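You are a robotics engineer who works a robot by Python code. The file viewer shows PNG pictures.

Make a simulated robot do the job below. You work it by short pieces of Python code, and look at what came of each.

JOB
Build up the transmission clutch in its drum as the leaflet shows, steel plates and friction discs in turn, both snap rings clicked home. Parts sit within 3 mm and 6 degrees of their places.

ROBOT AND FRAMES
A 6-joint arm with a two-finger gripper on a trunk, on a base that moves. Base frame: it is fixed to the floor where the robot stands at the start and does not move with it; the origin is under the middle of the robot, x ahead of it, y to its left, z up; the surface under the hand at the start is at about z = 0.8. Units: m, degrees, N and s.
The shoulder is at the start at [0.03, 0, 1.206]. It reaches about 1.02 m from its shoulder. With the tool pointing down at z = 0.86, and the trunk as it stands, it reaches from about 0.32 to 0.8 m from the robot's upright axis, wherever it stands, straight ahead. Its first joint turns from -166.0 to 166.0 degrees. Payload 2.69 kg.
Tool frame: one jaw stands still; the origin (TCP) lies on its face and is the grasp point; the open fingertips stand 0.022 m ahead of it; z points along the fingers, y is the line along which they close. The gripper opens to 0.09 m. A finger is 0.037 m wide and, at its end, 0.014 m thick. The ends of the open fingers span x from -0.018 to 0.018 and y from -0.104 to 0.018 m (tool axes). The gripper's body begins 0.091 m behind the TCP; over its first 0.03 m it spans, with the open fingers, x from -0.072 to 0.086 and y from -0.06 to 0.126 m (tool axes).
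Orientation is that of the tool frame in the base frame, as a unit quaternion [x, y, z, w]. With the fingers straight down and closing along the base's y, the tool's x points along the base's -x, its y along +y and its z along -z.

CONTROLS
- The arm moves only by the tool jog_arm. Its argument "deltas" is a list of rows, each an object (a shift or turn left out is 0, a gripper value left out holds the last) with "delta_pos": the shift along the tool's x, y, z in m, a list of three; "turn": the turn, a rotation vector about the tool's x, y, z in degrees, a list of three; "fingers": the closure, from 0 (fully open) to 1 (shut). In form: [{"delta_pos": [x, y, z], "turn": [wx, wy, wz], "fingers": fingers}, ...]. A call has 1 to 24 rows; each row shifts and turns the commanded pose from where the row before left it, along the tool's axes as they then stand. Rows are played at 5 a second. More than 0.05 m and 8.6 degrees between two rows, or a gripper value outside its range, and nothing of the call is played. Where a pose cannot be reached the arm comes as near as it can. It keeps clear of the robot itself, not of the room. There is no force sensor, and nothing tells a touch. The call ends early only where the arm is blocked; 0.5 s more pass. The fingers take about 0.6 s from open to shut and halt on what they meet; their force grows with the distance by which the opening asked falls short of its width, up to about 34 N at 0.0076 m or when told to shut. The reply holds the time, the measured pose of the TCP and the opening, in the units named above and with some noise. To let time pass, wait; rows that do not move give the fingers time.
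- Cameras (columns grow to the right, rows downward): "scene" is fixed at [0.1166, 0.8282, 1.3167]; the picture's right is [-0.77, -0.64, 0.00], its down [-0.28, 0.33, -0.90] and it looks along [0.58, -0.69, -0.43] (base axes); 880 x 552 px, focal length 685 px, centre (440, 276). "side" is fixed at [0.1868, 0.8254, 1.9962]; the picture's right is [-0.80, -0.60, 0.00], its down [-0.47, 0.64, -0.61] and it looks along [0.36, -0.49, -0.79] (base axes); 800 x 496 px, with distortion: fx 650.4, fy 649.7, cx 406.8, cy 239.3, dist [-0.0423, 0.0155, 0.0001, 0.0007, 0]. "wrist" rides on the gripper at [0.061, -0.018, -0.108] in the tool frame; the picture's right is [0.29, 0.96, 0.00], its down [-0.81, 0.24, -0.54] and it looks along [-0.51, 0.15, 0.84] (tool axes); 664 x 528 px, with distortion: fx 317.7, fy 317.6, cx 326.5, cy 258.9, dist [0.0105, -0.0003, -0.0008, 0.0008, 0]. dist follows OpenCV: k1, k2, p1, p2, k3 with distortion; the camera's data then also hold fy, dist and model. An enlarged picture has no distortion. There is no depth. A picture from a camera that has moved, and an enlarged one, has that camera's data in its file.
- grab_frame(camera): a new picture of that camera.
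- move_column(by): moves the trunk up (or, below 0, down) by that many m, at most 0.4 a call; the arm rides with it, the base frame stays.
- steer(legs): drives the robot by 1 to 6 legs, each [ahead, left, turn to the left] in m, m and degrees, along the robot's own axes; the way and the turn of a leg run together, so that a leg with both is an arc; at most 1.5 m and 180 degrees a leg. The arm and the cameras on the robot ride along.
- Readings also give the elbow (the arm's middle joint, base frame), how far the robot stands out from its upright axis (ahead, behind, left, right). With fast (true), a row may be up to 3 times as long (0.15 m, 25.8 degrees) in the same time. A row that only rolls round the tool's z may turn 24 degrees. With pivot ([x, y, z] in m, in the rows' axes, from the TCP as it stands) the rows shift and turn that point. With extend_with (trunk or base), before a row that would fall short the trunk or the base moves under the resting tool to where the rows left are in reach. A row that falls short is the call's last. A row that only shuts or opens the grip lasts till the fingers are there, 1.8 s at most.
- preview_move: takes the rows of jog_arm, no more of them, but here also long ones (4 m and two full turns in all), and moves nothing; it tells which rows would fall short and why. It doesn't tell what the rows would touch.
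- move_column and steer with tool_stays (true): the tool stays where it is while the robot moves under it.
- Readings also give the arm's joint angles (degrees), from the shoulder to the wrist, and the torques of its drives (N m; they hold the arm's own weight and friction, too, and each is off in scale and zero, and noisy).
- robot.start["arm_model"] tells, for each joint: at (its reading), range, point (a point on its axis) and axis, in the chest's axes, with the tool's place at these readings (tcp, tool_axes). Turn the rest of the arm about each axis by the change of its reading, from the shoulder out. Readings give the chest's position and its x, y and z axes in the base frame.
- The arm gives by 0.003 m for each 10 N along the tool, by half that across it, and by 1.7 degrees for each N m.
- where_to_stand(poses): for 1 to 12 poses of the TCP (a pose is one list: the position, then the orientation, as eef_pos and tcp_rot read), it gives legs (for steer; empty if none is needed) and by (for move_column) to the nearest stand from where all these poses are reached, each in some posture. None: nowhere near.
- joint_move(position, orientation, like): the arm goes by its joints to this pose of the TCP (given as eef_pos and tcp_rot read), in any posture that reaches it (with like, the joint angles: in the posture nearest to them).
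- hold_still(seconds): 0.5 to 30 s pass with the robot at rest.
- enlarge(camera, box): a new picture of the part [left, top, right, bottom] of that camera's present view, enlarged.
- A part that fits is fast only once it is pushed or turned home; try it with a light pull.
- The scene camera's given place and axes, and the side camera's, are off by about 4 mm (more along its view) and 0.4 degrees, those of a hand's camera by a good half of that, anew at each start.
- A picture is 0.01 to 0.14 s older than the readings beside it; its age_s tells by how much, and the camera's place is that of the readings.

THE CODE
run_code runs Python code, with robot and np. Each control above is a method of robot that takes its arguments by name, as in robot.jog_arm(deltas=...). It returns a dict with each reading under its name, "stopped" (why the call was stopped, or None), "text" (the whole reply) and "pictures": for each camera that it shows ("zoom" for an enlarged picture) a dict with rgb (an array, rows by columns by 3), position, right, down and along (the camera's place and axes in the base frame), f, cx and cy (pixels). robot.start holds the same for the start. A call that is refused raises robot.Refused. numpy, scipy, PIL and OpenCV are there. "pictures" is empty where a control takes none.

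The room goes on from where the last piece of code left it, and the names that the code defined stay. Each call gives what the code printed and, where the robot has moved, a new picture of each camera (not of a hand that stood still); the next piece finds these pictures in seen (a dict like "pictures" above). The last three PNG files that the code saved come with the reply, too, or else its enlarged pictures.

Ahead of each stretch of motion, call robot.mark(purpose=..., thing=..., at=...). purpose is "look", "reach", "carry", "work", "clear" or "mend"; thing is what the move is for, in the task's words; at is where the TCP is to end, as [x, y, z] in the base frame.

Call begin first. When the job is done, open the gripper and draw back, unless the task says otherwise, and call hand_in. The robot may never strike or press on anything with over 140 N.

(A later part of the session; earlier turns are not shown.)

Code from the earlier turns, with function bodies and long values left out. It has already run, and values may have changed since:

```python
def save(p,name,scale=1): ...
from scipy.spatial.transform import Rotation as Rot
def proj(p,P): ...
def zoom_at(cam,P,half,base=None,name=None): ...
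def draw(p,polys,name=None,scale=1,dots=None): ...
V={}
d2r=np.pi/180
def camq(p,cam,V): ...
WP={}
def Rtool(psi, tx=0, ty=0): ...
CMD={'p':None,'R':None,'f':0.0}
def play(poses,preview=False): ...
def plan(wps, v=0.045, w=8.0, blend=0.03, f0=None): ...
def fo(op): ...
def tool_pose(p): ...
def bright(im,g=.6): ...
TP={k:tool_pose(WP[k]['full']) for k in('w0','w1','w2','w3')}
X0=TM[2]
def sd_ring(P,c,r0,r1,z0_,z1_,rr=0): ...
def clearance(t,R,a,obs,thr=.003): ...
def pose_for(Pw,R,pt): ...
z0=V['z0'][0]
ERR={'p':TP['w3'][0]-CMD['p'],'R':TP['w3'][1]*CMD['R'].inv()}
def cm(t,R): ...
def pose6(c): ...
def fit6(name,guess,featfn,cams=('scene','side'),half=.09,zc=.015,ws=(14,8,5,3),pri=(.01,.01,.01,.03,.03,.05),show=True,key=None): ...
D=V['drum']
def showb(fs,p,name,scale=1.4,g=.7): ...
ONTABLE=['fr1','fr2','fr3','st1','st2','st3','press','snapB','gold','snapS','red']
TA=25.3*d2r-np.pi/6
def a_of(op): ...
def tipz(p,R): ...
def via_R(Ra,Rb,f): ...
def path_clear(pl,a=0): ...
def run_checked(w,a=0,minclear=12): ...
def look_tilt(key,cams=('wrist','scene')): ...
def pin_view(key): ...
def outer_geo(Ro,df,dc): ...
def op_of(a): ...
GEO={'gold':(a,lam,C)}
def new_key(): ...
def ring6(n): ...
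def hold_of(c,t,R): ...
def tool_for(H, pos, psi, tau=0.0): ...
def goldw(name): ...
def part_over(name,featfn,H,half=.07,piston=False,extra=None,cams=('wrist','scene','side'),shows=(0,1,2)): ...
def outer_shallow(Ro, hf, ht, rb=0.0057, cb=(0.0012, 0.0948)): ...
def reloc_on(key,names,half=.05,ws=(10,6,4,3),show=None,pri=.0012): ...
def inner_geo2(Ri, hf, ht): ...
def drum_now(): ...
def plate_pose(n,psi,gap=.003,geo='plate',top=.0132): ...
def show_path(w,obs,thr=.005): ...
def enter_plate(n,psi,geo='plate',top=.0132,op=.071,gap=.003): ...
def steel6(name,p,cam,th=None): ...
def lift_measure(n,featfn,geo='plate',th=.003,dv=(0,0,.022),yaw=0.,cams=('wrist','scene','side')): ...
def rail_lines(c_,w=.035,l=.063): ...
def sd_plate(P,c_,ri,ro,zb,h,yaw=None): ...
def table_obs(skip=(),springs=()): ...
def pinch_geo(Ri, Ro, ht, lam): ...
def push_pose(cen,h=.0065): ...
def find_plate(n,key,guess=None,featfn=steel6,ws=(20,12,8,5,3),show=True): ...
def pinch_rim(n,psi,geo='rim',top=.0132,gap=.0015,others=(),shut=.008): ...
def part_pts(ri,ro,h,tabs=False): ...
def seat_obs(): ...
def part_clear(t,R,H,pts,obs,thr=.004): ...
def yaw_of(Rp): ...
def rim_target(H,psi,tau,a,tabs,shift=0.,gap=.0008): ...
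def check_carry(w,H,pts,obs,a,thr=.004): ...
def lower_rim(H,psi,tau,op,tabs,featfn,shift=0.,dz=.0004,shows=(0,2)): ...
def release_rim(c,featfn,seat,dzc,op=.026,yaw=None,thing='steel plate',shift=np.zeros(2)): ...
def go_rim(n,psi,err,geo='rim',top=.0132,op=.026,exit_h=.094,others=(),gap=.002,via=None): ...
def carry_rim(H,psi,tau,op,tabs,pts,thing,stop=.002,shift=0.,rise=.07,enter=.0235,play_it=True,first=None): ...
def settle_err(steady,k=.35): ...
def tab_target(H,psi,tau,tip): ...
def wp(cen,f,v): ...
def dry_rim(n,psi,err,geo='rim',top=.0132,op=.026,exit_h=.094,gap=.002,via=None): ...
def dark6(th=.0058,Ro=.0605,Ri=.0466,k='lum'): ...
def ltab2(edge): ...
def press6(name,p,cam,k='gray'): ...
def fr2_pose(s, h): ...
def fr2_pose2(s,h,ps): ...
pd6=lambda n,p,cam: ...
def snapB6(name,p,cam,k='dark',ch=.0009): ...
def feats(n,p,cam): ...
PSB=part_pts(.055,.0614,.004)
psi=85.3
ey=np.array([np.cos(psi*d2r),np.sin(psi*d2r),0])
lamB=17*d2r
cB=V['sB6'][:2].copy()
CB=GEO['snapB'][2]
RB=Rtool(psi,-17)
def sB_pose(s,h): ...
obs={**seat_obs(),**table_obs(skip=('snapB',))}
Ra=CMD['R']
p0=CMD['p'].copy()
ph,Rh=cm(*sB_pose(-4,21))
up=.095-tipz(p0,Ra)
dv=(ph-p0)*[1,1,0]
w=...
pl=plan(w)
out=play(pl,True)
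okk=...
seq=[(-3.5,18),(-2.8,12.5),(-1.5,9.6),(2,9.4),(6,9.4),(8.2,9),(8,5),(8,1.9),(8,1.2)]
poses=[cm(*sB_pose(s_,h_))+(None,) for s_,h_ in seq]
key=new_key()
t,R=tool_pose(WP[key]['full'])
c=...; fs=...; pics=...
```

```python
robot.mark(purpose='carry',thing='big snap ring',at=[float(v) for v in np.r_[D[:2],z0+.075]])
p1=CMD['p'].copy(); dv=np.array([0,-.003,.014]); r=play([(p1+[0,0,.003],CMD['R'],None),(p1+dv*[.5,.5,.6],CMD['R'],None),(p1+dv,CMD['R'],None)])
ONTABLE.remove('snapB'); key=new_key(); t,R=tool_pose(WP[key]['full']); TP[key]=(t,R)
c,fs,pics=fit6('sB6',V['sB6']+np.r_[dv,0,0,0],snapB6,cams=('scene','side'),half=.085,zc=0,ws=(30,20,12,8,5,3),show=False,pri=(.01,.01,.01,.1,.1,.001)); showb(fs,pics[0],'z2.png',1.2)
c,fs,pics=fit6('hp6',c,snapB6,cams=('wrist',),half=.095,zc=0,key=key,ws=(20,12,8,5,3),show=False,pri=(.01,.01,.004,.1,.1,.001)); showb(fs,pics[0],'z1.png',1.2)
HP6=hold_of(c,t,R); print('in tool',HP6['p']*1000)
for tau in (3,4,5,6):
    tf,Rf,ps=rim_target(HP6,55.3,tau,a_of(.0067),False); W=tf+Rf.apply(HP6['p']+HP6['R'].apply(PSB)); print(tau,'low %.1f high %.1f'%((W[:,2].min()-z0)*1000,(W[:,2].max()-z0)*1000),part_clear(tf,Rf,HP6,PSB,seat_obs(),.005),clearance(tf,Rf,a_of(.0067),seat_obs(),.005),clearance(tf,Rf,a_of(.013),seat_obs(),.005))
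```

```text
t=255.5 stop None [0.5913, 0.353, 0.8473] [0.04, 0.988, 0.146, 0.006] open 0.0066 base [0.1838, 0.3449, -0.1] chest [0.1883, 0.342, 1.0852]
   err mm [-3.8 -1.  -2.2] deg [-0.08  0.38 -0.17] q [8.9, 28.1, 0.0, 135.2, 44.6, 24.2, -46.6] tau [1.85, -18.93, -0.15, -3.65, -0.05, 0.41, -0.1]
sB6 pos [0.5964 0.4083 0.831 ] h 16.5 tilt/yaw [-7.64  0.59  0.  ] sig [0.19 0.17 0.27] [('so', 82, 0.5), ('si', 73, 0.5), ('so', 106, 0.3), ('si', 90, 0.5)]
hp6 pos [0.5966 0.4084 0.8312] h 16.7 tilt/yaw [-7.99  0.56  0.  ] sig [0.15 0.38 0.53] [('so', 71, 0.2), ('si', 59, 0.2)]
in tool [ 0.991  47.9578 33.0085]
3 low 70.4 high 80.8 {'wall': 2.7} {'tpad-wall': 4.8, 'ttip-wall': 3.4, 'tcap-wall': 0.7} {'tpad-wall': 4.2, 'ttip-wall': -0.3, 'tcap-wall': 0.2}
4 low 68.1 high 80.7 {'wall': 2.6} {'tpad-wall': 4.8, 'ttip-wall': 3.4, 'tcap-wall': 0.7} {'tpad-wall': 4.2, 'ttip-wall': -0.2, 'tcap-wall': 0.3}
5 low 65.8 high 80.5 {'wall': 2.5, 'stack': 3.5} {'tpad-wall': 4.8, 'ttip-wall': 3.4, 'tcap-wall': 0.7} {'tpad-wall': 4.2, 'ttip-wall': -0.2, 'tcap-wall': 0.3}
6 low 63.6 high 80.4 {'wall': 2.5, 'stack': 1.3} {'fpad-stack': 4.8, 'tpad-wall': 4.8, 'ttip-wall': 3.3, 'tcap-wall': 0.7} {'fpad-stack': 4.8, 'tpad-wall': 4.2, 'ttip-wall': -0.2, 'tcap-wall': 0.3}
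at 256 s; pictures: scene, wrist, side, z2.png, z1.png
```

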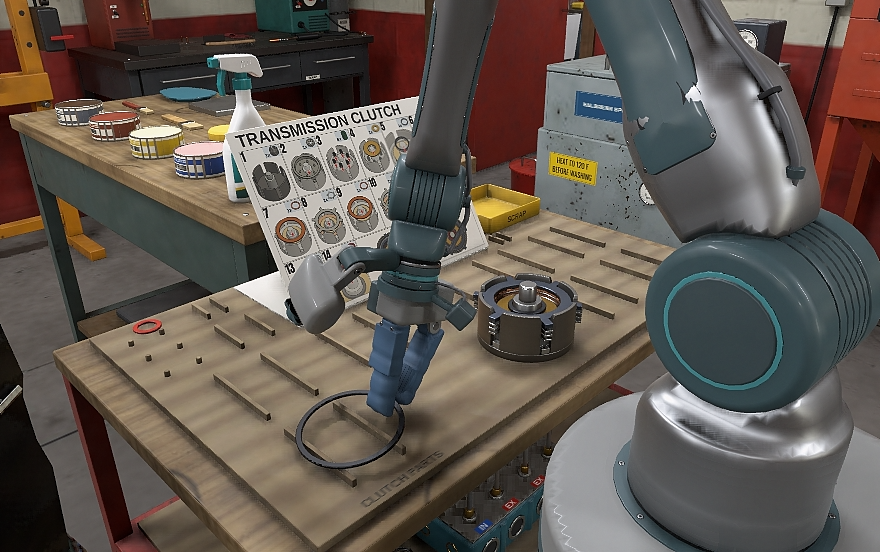

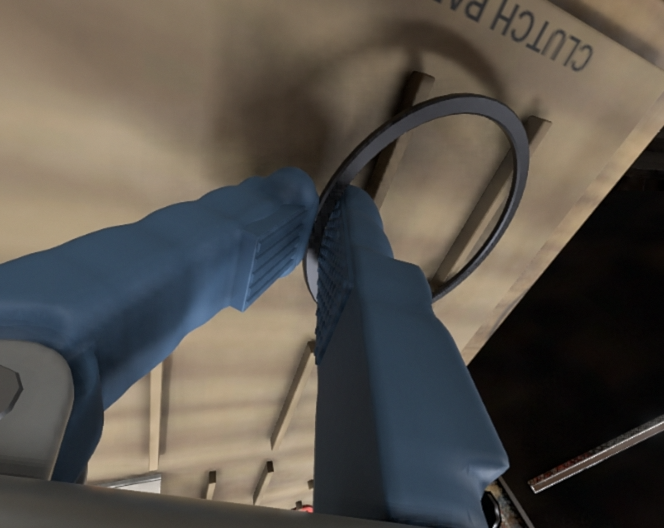

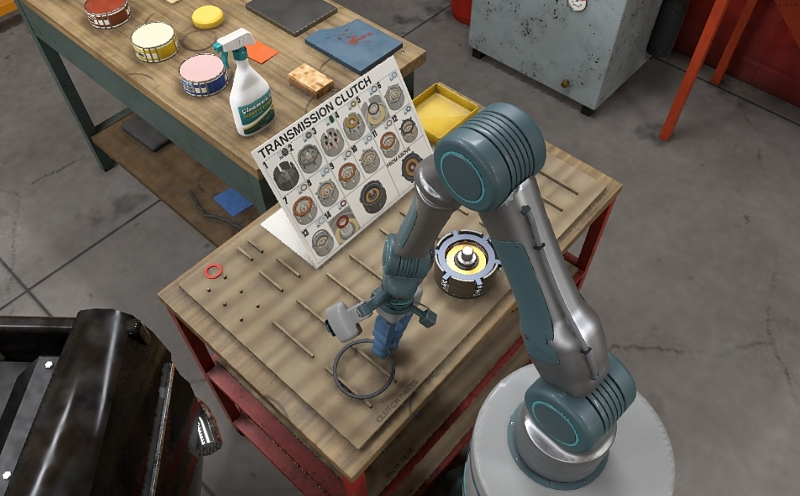

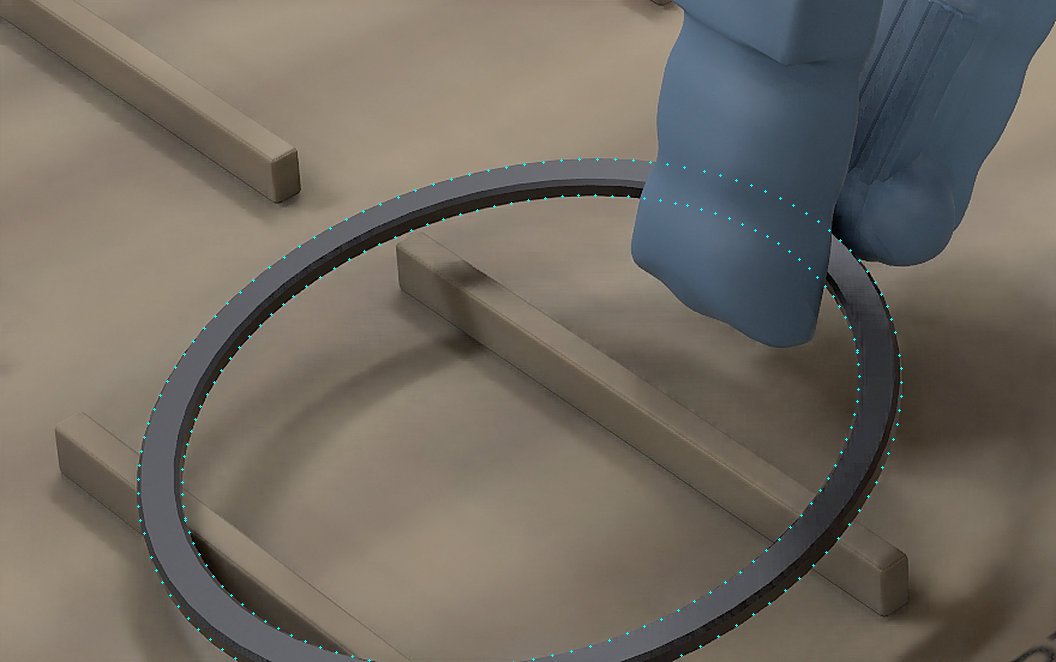

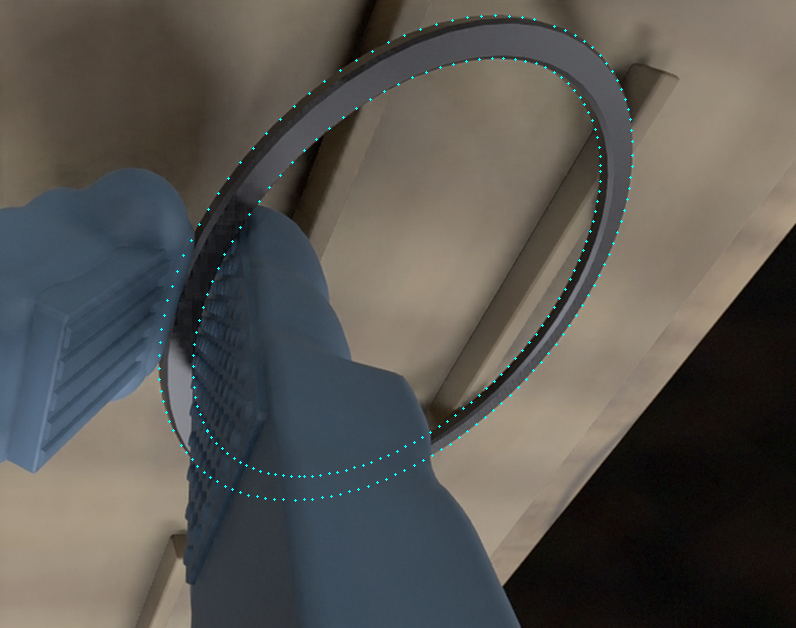

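```python
pz=zoom_at('scene',np.r_[cB+ey[:2]*.07,z0],.13); q=camq(pz,'scene',V)
def lat(a_,l_,h=0): return np.r_[cB+a_/1000*np.array([np.cos(TA),np.sin(TA)])+ey[:2]*l_/1000,z0+h/1000]
dots=[(proj(q,np.array([lat(a_,l_) for a_ in range(-100,101,10)])),col) for l_,col in((80,'cyan'),(100,'yellow'),(120,'magenta'))]
dots+=[(proj(q,np.array([lat(a_,l_,10.2) for a_ in(-63,-30,0,30,63) for l_ in(-37.7,-32.3,32.3,37.7)])),'red')]
qq=dict(pz); qq['rgb']=bright(pz['rgb'],.7); draw(qq,[],'z1.png',1.4,dots)
pz=zoom_at('side',np.r_[cB+ey[:2]*.07,z0],.13); q=camq(pz,'side',V)
dots=[(proj(q,np.array([lat(a_,l_) for a_ in range(-100,101,10)])),col) for l_,col in((80,'cyan'),(100,'yellow'),(120,'magenta'))]
dots+=[(proj(q,np.array([lat(a_,l_,10.2) for a_ in(-63,-30,0,30,63) for l_ in(-37.7,-32.3,32.3,37.7)])),'red')]
qq=dict(pz); qq['rgb']=bright(pz['rgb'],.7); draw(qq,[],'z2.png',1.4,dots)
```

```text
at 256 s; pictures: z1.png, z2.png
```

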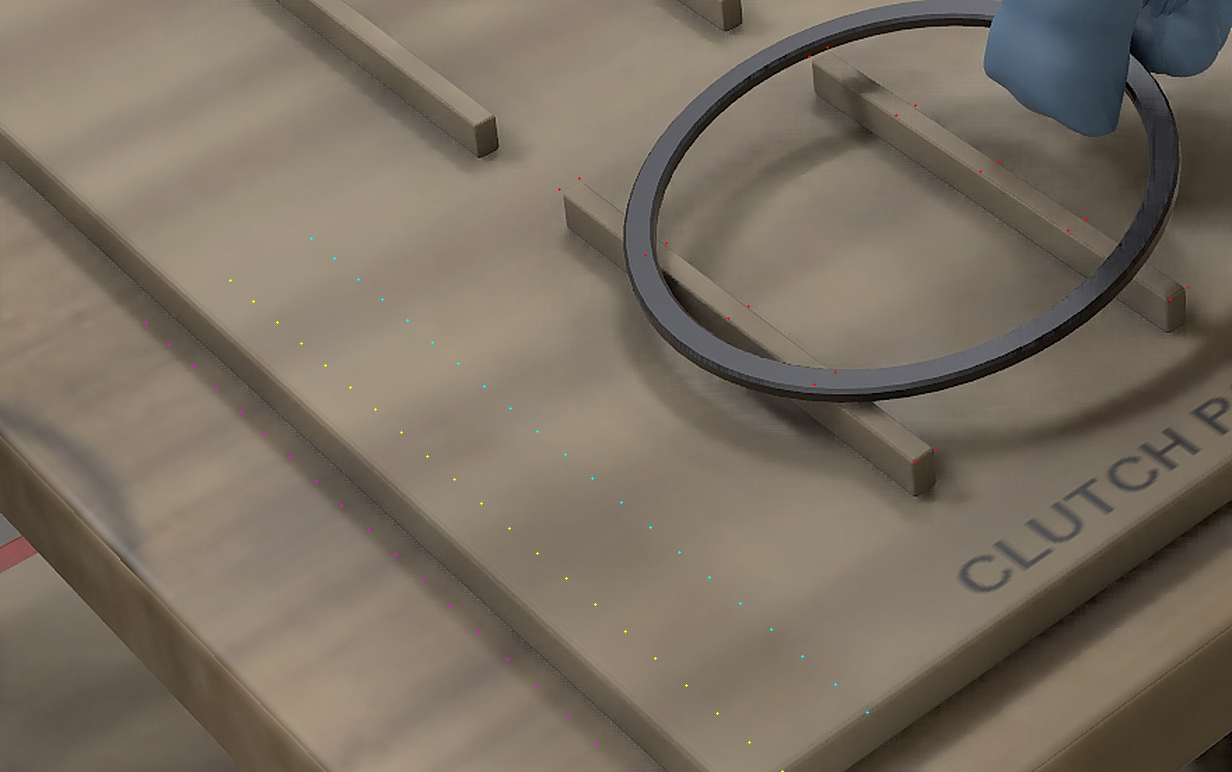

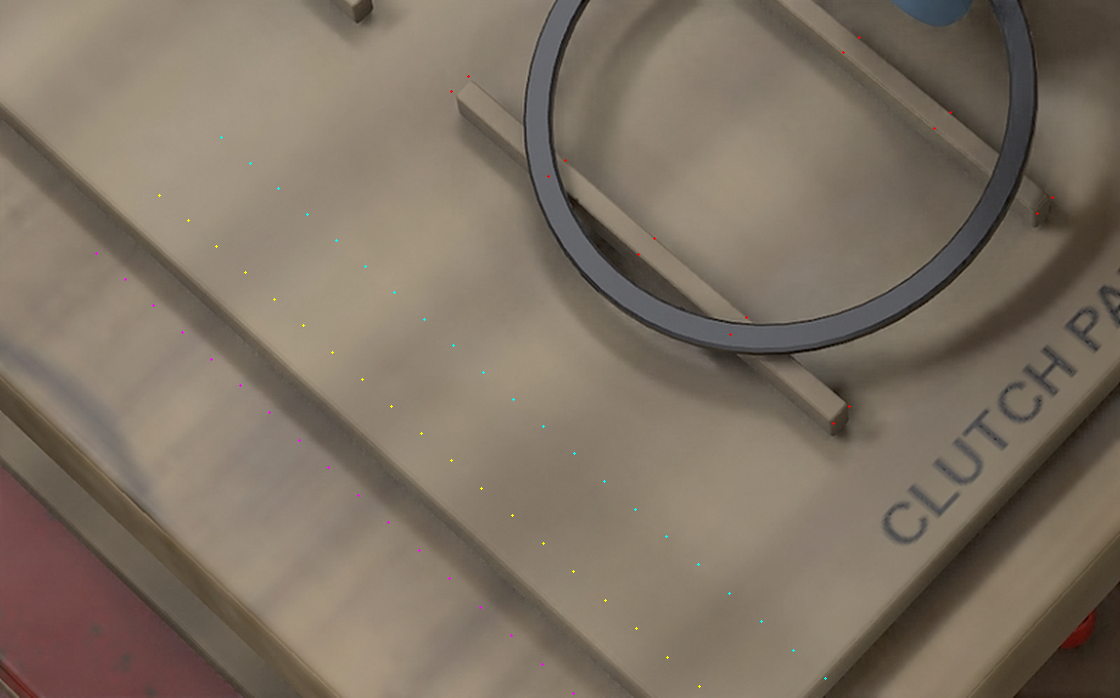

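```python
t,R=TP[key]; cnow=(V['sB6'][:2]-cB)@ey[:2]; print('centre lateral now',cnow*1000,'tip h',((t+R.apply([X0,.0014,.0203]))[2]-z0)*1000)
rails={k:v for k,v in table_obs().items() if k in('snapBrail','board')}
for dy in (0,10,20,30,40,50,58,64):
    print(dy,[clearance(t+ey*dy/1000+[0,0,dz/1000],R,a_of(.0066),rails,.004) for dz in (0,-2)])
print('open',[clearance(t+ey*.064+[0,0,dz/1000],R,a_of(.0135),rails,.004) for dz in (0,-1,-2)])
ex=np.array([np.cos(TA),np.sin(TA),0])
def seesaw(cl):
    sl=np.arctan(10.2/(min(108,cl+60.5)-37.7)); return np.r_[cB+ey[:2]*cl/1000,z0+(10.2-(cl-37.7)*np.tan(sl))/1000],sl
for cl in (48,51,54,57):
  for lr,ht in ((1,8.4),(3,8.2),(3,7.7)):
    pc,sl=seesaw(cl); Rr=Rot.from_rotvec(-ex*sl); a_,l_,C_,fd=pinch_geo(.055,.0614,ht/1000,lr)
    Rt_=Rr*Rtool(85.3,-lr); tt=pose_for(pc+Rr.apply([0,0,.004]),Rt_,C_)
    print(cl,lr,ht,'slope %.1f'%(sl/d2r),'world lean %.1f'%(np.arccos(-Rt_.apply([0,0,1])[2])/d2r),'fd %.1f'%(fd*1000),clearance(tt,Rt_,a_,rails,.003),'| open',clearance(tt+ey*.001,Rt_,a_of(.0125),rails,.003))
```

```text
centre lateral now -10.547256629144762 tip h 15.503091862367203
0 [{}, {}]
10 [{}, {}]
20 [{}, {'fpad-snapBrail': 3.4}]
30 [{}, {}]
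40 [{}, {}]
50 [{}, {}]
58 [{}, {}]
64 [{}, {}]
open [{}, {'tbody-snapBrail': 3.6}, {'tbody-snapBrail': 2.6}]
48 1 8.4 slope 8.3 world lean 7.3 fd 18.7 {'fpad-board': 0.1} | open {'fpad-board': 0.1}
48 3 8.2 slope 8.3 world lean 5.3 fd 17.9 {'fpad-board': 1.2} | open {'fpad-board': 1.2}
48 3 7.7 slope 8.3 world lean 5.3 fd 17.4 {'fpad-board': 1.7} | open {'fpad-board': 1.7}
51 1 8.4 slope 8.3 world lean 7.3 fd 18.7 {'fpad-board': -0.3} | open {'fpad-board': -0.3}
51 3 8.2 slope 8.3 world lean 5.3 fd 17.9 {'fpad-board': 0.8} | open {'fpad-board': 0.8}
51 3 7.7 slope 8.3 world lean 5.3 fd 17.4 {'fpad-board': 1.3} | open {'fpad-board': 1.3}
54 1 8.4 slope 8.3 world lean 7.3 fd 18.7 {'fpad-board': -0.7} | open {'fpad-board': -0.7}
54 3 8.2 slope 8.3 world lean 5.3 fd 17.9 {'fpad-board': 0.3} | open {'fpad-board': 0.3}
54 3 7.7 slope 8.3 world lean 5.3 fd 17.4 {'fpad-board': 0.8} | open {'fpad-board': 0.8}
57 1 8.4 slope 8.3 world lean 7.3 fd 18.7 {'fpad-board': -1.2} | open {'fpad-board': -1.2}
57 3 8.2 slope 8.3 world lean 5.3 fd 17.9 {'fpad-board': -0.1} | open {'fpad-board': -0.1}
57 3 7.7 slope 8.3 world lean 5.3 fd 17.4 {'fpad-board': 0.4} | open {'fpad-board': 0.4}
at 256 s; pictures: none, as the robot has not moved
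```

```python
for dz in (-2,-3,-4): print(dz,clearance(t+ey*.057+[0,0,dz/1000],R,a_of(.0135),rails,.004))
p0=CMD['p'].copy(); robot.mark(purpose='mend',thing='big snap ring',at=[float(v) for v in t+ey*.057+[0,0,-.003]])
poses=[(p0+ey*dy/1000+[0,0,dz/1000],CMD['R'],None) for dy,dz in ((5,-.3),(17,-1),(31,-1.6),(44,-2.3),(53,-2.8),(57,-3))]
if 'every row' in play(poses,True):
    r=play(poses); key=new_key(); t,R=tool_pose(WP[key]['full']); TP[key]=(t,R)
    g=V['sB6']+np.r_[ey*.057+[0,0,-.006],-2*d2r,0,0]
    c,fs,pics=fit6('sB6',g,snapB6,cams=('scene','side'),half=.085,zc=0,ws=(30,20,12,8,5,3),show=False,pri=(.01,.01,.01,.1,.1,.001)); showb(fs,pics[0],'z2.png',1.2); showb(fs,pics[1],'z3.png',1.2)
    print('lateral',(c[:2]-cB)@ey[:2]*1000,'along',(c[:2]-cB)@ex[:2]*1000); W=pose6(c)[0]+pose6(c)[1].apply(PSB); print('low',(W[:,2].min()-z0)*1000,'rail',rails['snapBrail'](W).min()*1000,clearance(t,R,a_of(.0135),rails,.004))
```

```text
-2 {'tcap-snapBrail': 3.9}
-3 {'tbody-snapBrail': 3.9, 'tcap-snapBrail': 3.0}
-4 {'tbody-snapBrail': 3.1, 'tcap-snapBrail': 2.0}
6 rows: every row is in reach
t=257.2 stop None [0.5961, 0.4084, 0.8456] [0.038, 0.988, 0.148, 0.008] open 0.0066 base [0.1838, 0.3448, -0.1] chest [0.1883, 0.3423, 1.0852]
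   err mm [-3.6 -2.4 -0.9] deg [0.14 0.11 0.03] q [0.3, 28.5, 0.0, 135.4, 50.7, 22.1, -44.3] tau [1.87, -19.4, -0.06, -3.77, 0.06, 0.28, -0.03]
sB6 pos [0.6007 0.4641 0.8259] h 11.4 tilt/yaw [-10.73   0.66   0.  ] sig [0.18 0.15 0.24] [('so', 83, 0.5), ('si', 96, 0.3), ('so', 111, 0.3), ('si', 104, 0.5)]
lateral 45.37504623586434 along -0.8199664197980683
low -0.014592237978616751 rail 2.419563018907902 {'tcap-snapBrail': 2.9}
at 257 s; pictures: scene, wrist, side, z2.png, z3.png
```

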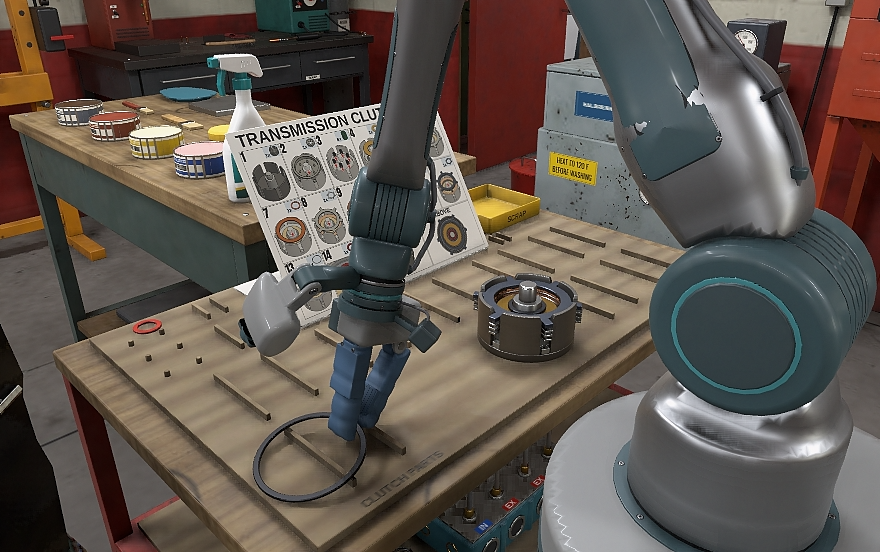

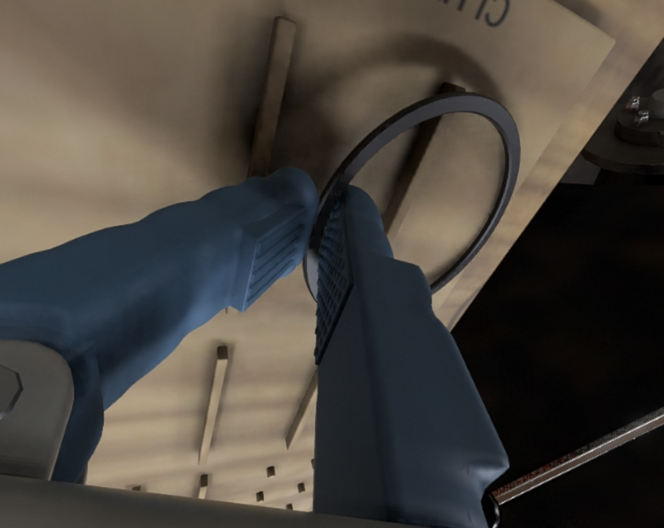

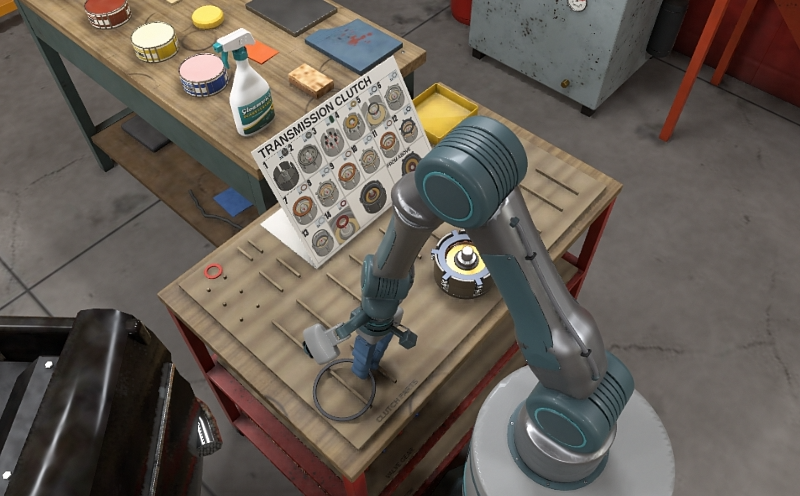

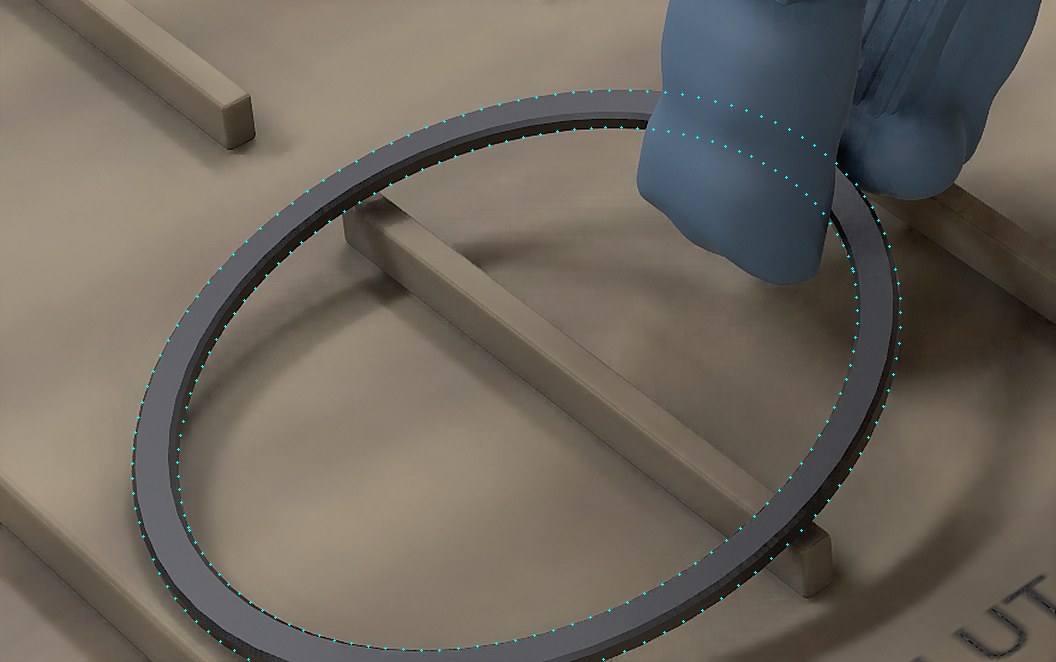

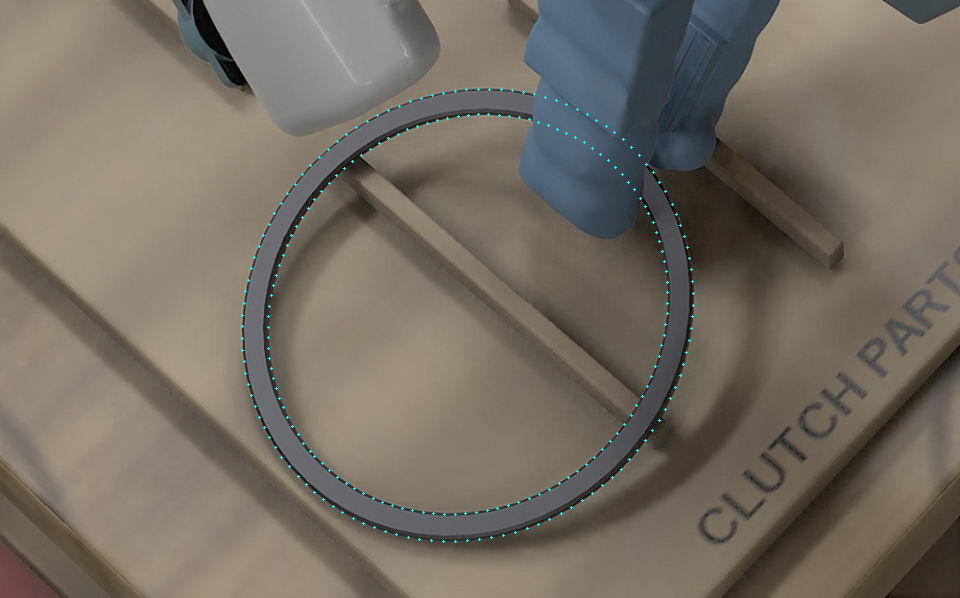

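```python
r=play([(CMD['p']-[0,0,.001],CMD['R'],fo(.0135))]); key=new_key(); t,R=tool_pose(WP[key]['full']); TP[key]=(t,R)
def see_sB(g,show=True):
    c,fs,pics=fit6('sB6',g,snapB6,cams=('scene','side'),half=.09,zc=0,ws=(30,20,12,8,5,3),show=False,pri=(.01,.01,.01,.1,.1,.001))
    if show: showb(fs,pics[0],'z2.png',1.2)
    print('lateral %.1f along %.1f'%((c[:2]-cB)@ey[:2]*1000,(c[:2]-cB)@ex[:2]*1000)); return c
c=see_sB(V['sB6']+np.r_[0,0,-.002,2*d2r,0,0]); V['snapB'][:2]=c[:2]
t,R=reloc_on(key,['snapB'],half=.1,ws=(12,8,5,3),show='z1.png')
def ringobs(c):
    p_,R_=pose6(c); return lambda P:sd_ring(R_.inv().apply(P-p_),np.zeros(2),.055,.0614,0,.004)
print(clearance(t,R,a_of(r['opening']),{**rails,'ring':ringobs(c)},.006))
```

```text
t=257.9 stop None [0.5967, 0.41, 0.8449] [0.037, 0.988, 0.148, 0.007] open 0.0132 base [0.1838, 0.3449, -0.1] chest [0.1884, 0.3424, 1.0851]
   err mm [-3.  -0.8 -0.6] deg [0.14 0.2  0.16] q [0.3, 28.7, 0.0, 135.2, 50.6, 22.2, -44.2] tau [1.55, -19.78, -0.16, -3.2, 0.14, 0.23, -0.15]
sB6 pos [0.6015 0.4639 0.8235] h 9.0 tilt/yaw [-8.28  0.75  0.  ] sig [0.18 0.15 0.24] [('so', 93, 0.5), ('si', 99, 0.3), ('so', 111, 0.3), ('si', 105, 0.4)]
lateral 45.3 along -0.0
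w108 corr [ 0.74 -0.92 -0.27] [('so', 89, 0.2), ('si', 77, 0.3)]
minus cmd [-1.6504 -1.5607 -0.1955]
{'fpad-ring': 0.5, 'fbody-ring': 2.1, 'tpad-ring': 5.6, 'ttip-ring': 4.3, 'tbody-snapBrail': 3.3, 'tcap-snapBrail': 2.1}
at 258 s; pictures: scene, wrist, side, z2.png, z1.png
```

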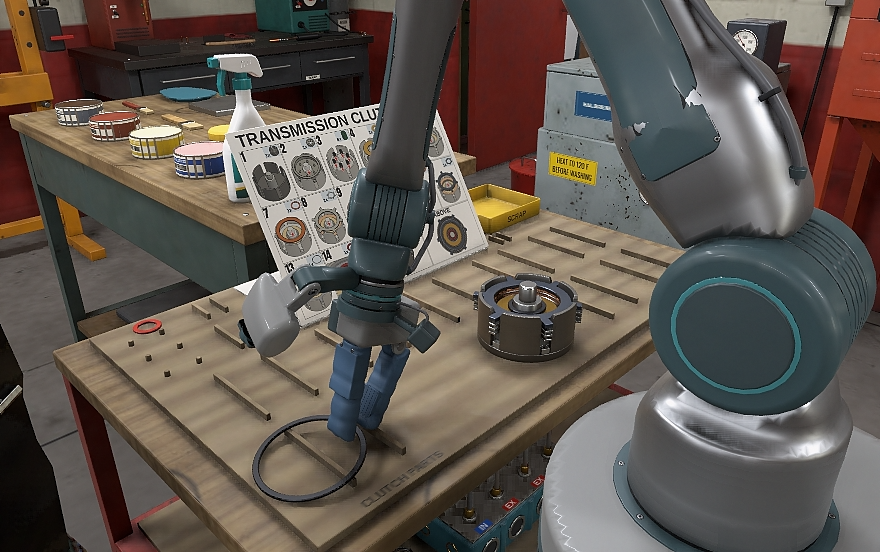

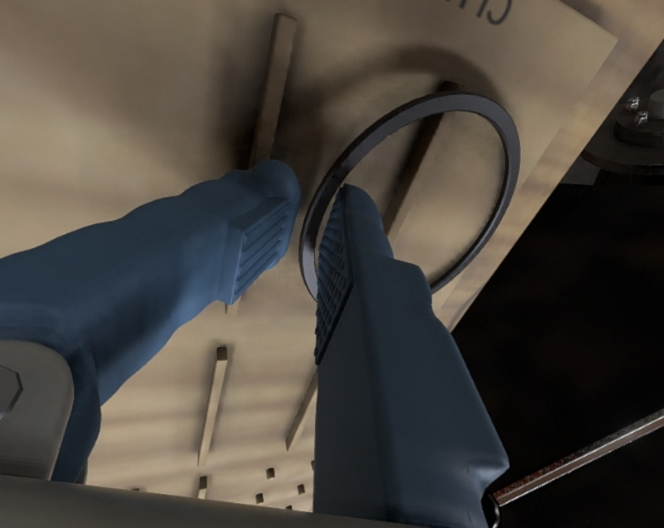

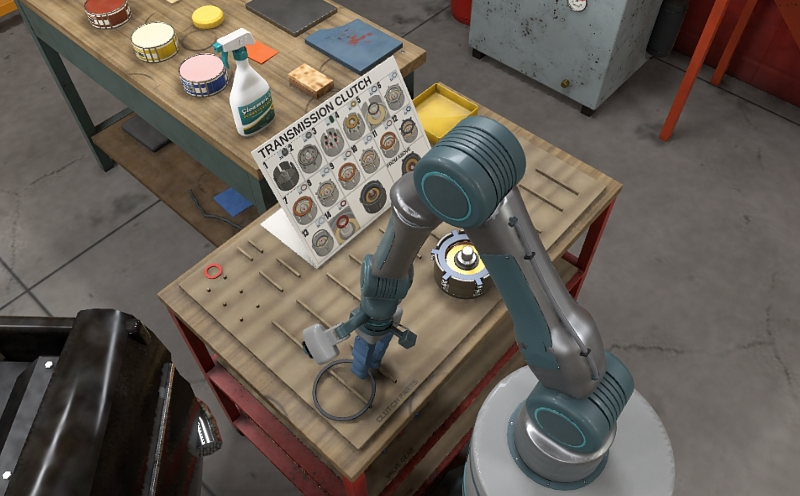

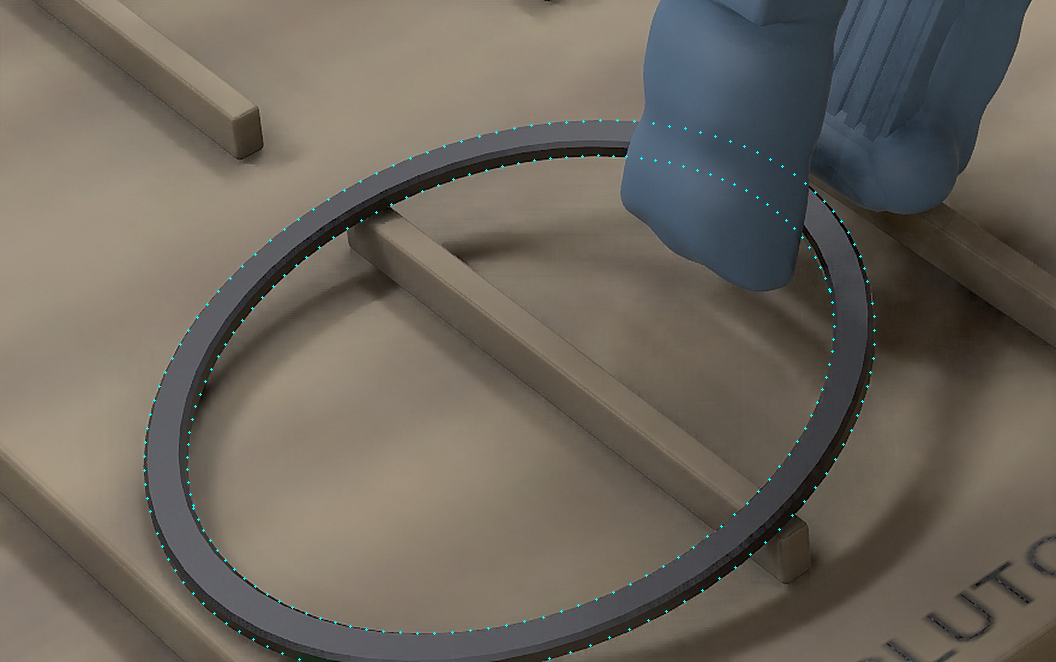

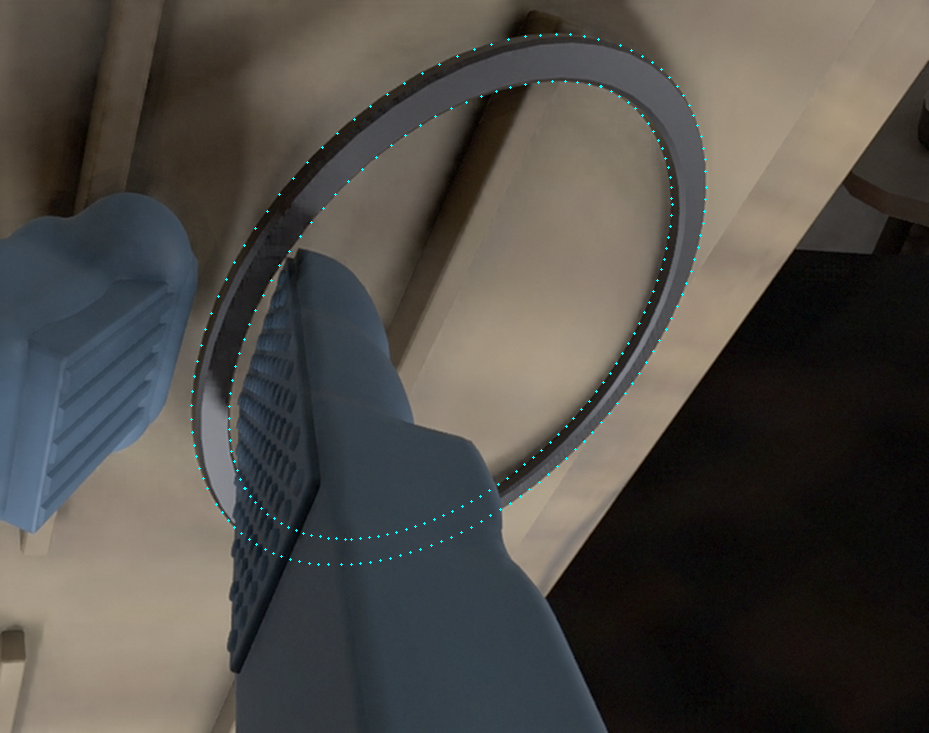

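```python
cR=c.copy(); pR,RR=pose6(cR); yf=np.sqrt(.055**2-.0184**2)
def sq_pose(lr,fd,gap):
    Rl=Rtool(85.3,-lr); Pl=np.r_[-ey[:2]*(yf-gap/1000),.004]; tl=pose_for(Pl,Rl,[X0,.0014,.0203-fd/1000/np.cos(lr*d2r)])
    return pR+RR.apply(tl),RR*Rl
a_,l_,C_,fd=pinch_geo(.055,.0614,.0083,1.5); GEO['snapBq']=(a_,l_,C_); print(a_,op_of(a_),fd)
ob2={**rails,'ring':ringobs(cR)}
for fd_ in (7,8,9,10): print(fd_,((sq_pose(25.3,fd_,.5)[0]-t)*1000).round(1))
seq=[(22.5,9,1.6),(16,11,2.2),(9,14,2.2),(3.5,16.5,2),(1.5,18,1.7),(1.5,18.3,1.6)]
for a_ in seq: print(a_,clearance(*sq_pose(*a_),a_of(.0132),ob2,.004))
ERR['p']=np.array([-.0016,-.0012,-.0005])
poses=[cm(*sq_pose(*a_))+(None,) for a_ in seq]; print(play(poses,True))
```

```text
-19.190748860295997 0.008864001801013733 0.01847197595021471
7 [-0.5 -0.5  1.1]
8 [-0.4 -0.1  0.1]
9 [-0.4  0.2 -1. ]
10 [-0.4  0.5 -2. ]
(22.5, 9, 1.6) {'fpad-ring': 1.4, 'fbody-ring': 2.9, 'ttip-ring': 3.2, 'tbody-snapBrail': 3.6, 'tcap-snapBrail': 2.8}
(16, 11, 2.2) {'fpad-ring': 2.0, 'fbody-ring': 3.5, 'tpad-ring': 3.3, 'ttip-ring': 2.3, 'tcap-ring': 4.0}
(9, 14, 2.2) {'fpad-ring': 2.1, 'fbody-ring': 3.5, 'tpad-ring': 2.9, 'ttip-ring': 2.0, 'tcap-ring': 3.5}
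(3.5, 16.5, 2) {'fpad-board': 2.7, 'fpad-ring': 1.9, 'fbody-ring': 3.4, 'tpad-ring': 3.0, 'ttip-ring': 2.2, 'tcap-ring': 3.5}
(1.5, 18, 1.7) {'fpad-board': 1.0, 'fpad-ring': 1.6, 'fbody-ring': 3.1, 'tpad-ring': 3.3, 'ttip-ring': 2.6, 'tcap-snapBrail': 3.9, 'tcap-ring': 3.8}
(1.5, 18.3, 1.6) {'fpad-board': 0.7, 'fpad-ring': 1.5, 'fbody-ring': 3.0, 'tpad-ring': 3.4, 'ttip-ring': 2.7, 'tcap-snapBrail': 3.6, 'tcap-ring': 3.9}
6 rows: every row is in reach
every row is in reach
at 258 s; pictures: scene, wrist, side
```

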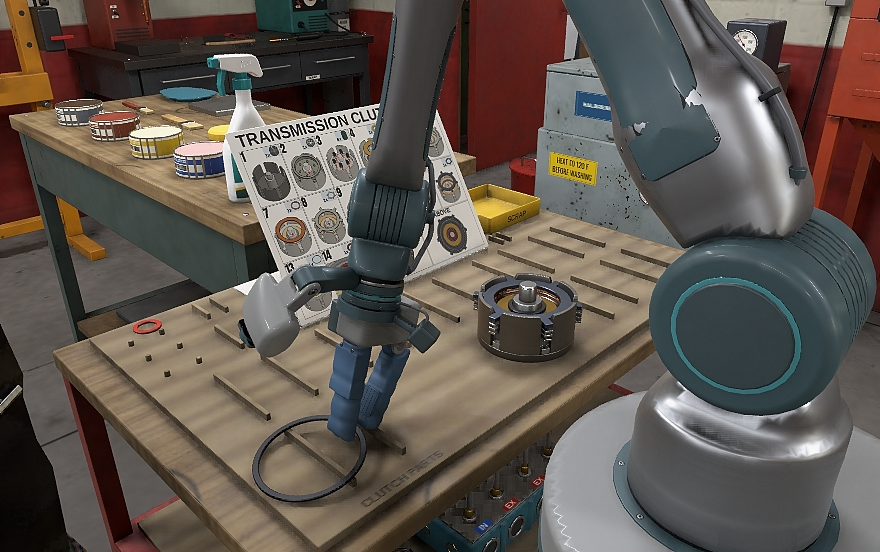

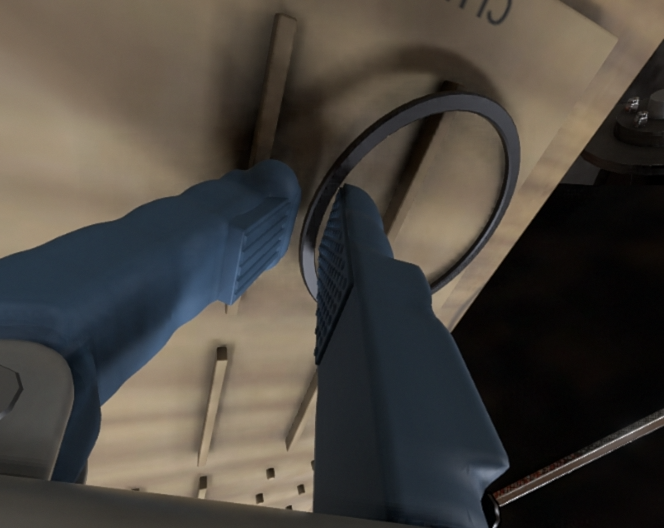

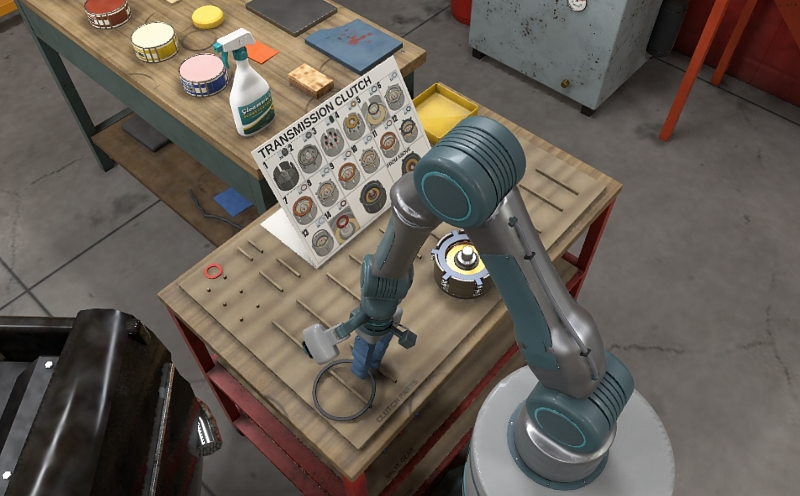

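```python
seq=[(23.5,8.6,1.5),(20,9.5,2.1),(16,10.8,2.2),(12,12.3,2.2),(8,14,2.2),(4.5,15.7,2.1),(2,17.2,1.9),(1.5,18,1.6)]
robot.mark(purpose='mend',thing='big snap ring',at=[float(v) for v in sq_pose(*seq[-1])[0]])
poses=[cm(*sq_pose(*a_))+(None,) for a_ in seq]
if 'every row' in play(poses,True):
    r=play(poses); key=new_key(); t,R=tool_pose(WP[key]['full']); TP[key]=(t,R)
    c=see_sB(cR.copy()); V['snapB'][:2]=c[:2]
    t,R=reloc_on(key,['snapB'],half=.1,ws=(14,8,5,3),show='z1.png')
    p_,R_=pose6(c); e=R.inv().apply(p_+R_.apply([0,0,.004])-t)-GEO['snapBq'][2]; print('part vs grip pose mm',(e*1000).round(1),'rel rot',((R_*Rtool(85.3,-1.5)).inv()*R).as_rotvec()/d2r)
    print(clearance(t,R,a_of(r['opening']),{**rails,'ring':ringobs(c)},.006))
```

```text
8 rows: every row is in reach
t=260.0 stop None [0.597, 0.4148, 0.8362] [0.043, 0.997, -0.064, -0.002] open 0.0132 base [0.1838, 0.3448, -0.1] chest [0.1892, 0.3426, 1.0855]
   err mm [-2.6 -0.2 -1.4] deg [-0.29  0.05 -0.27] q [-15.1, 30.2, 0.0, 131.5, -19.0, 21.7, 37.6] tau [2.35, -20.58, -0.23, -3.58, 0.0, 0.12, -0.21]
sB6 pos [0.6014 0.4639 0.8235] h 9.0 tilt/yaw [-8.36  0.77  0.  ] sig [0.19 0.16 0.25] [('so', 93, 0.6), ('si', 93, 0.4), ('so', 93, 0.3), ('si', 96, 0.5)]
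lateral 45.2 along -0.1
w109 corr [-1.83 -0.33 -0.81] [('so', 91, 0.2), ('si', 74, 0.5)]
minus cmd [-1.1409 -2.0802 -0.983 ]
part vs grip pose mm [ 0.7 -0.8 -0.6] rel rot [0.4262 0.0155 0.1252]
{'fpad-board': 0.4, 'fpad-ring': 0.6, 'fbody-board': 5.7, 'fbody-ring': 2.0, 'tpad-ring': 4.2, 'ttip-ring': 3.5, 'tcap-snapBrail': 3.3, 'tcap-ring': 4.7}
at 260 s; pictures: scene, wrist, side, z2.png, z1.png
```

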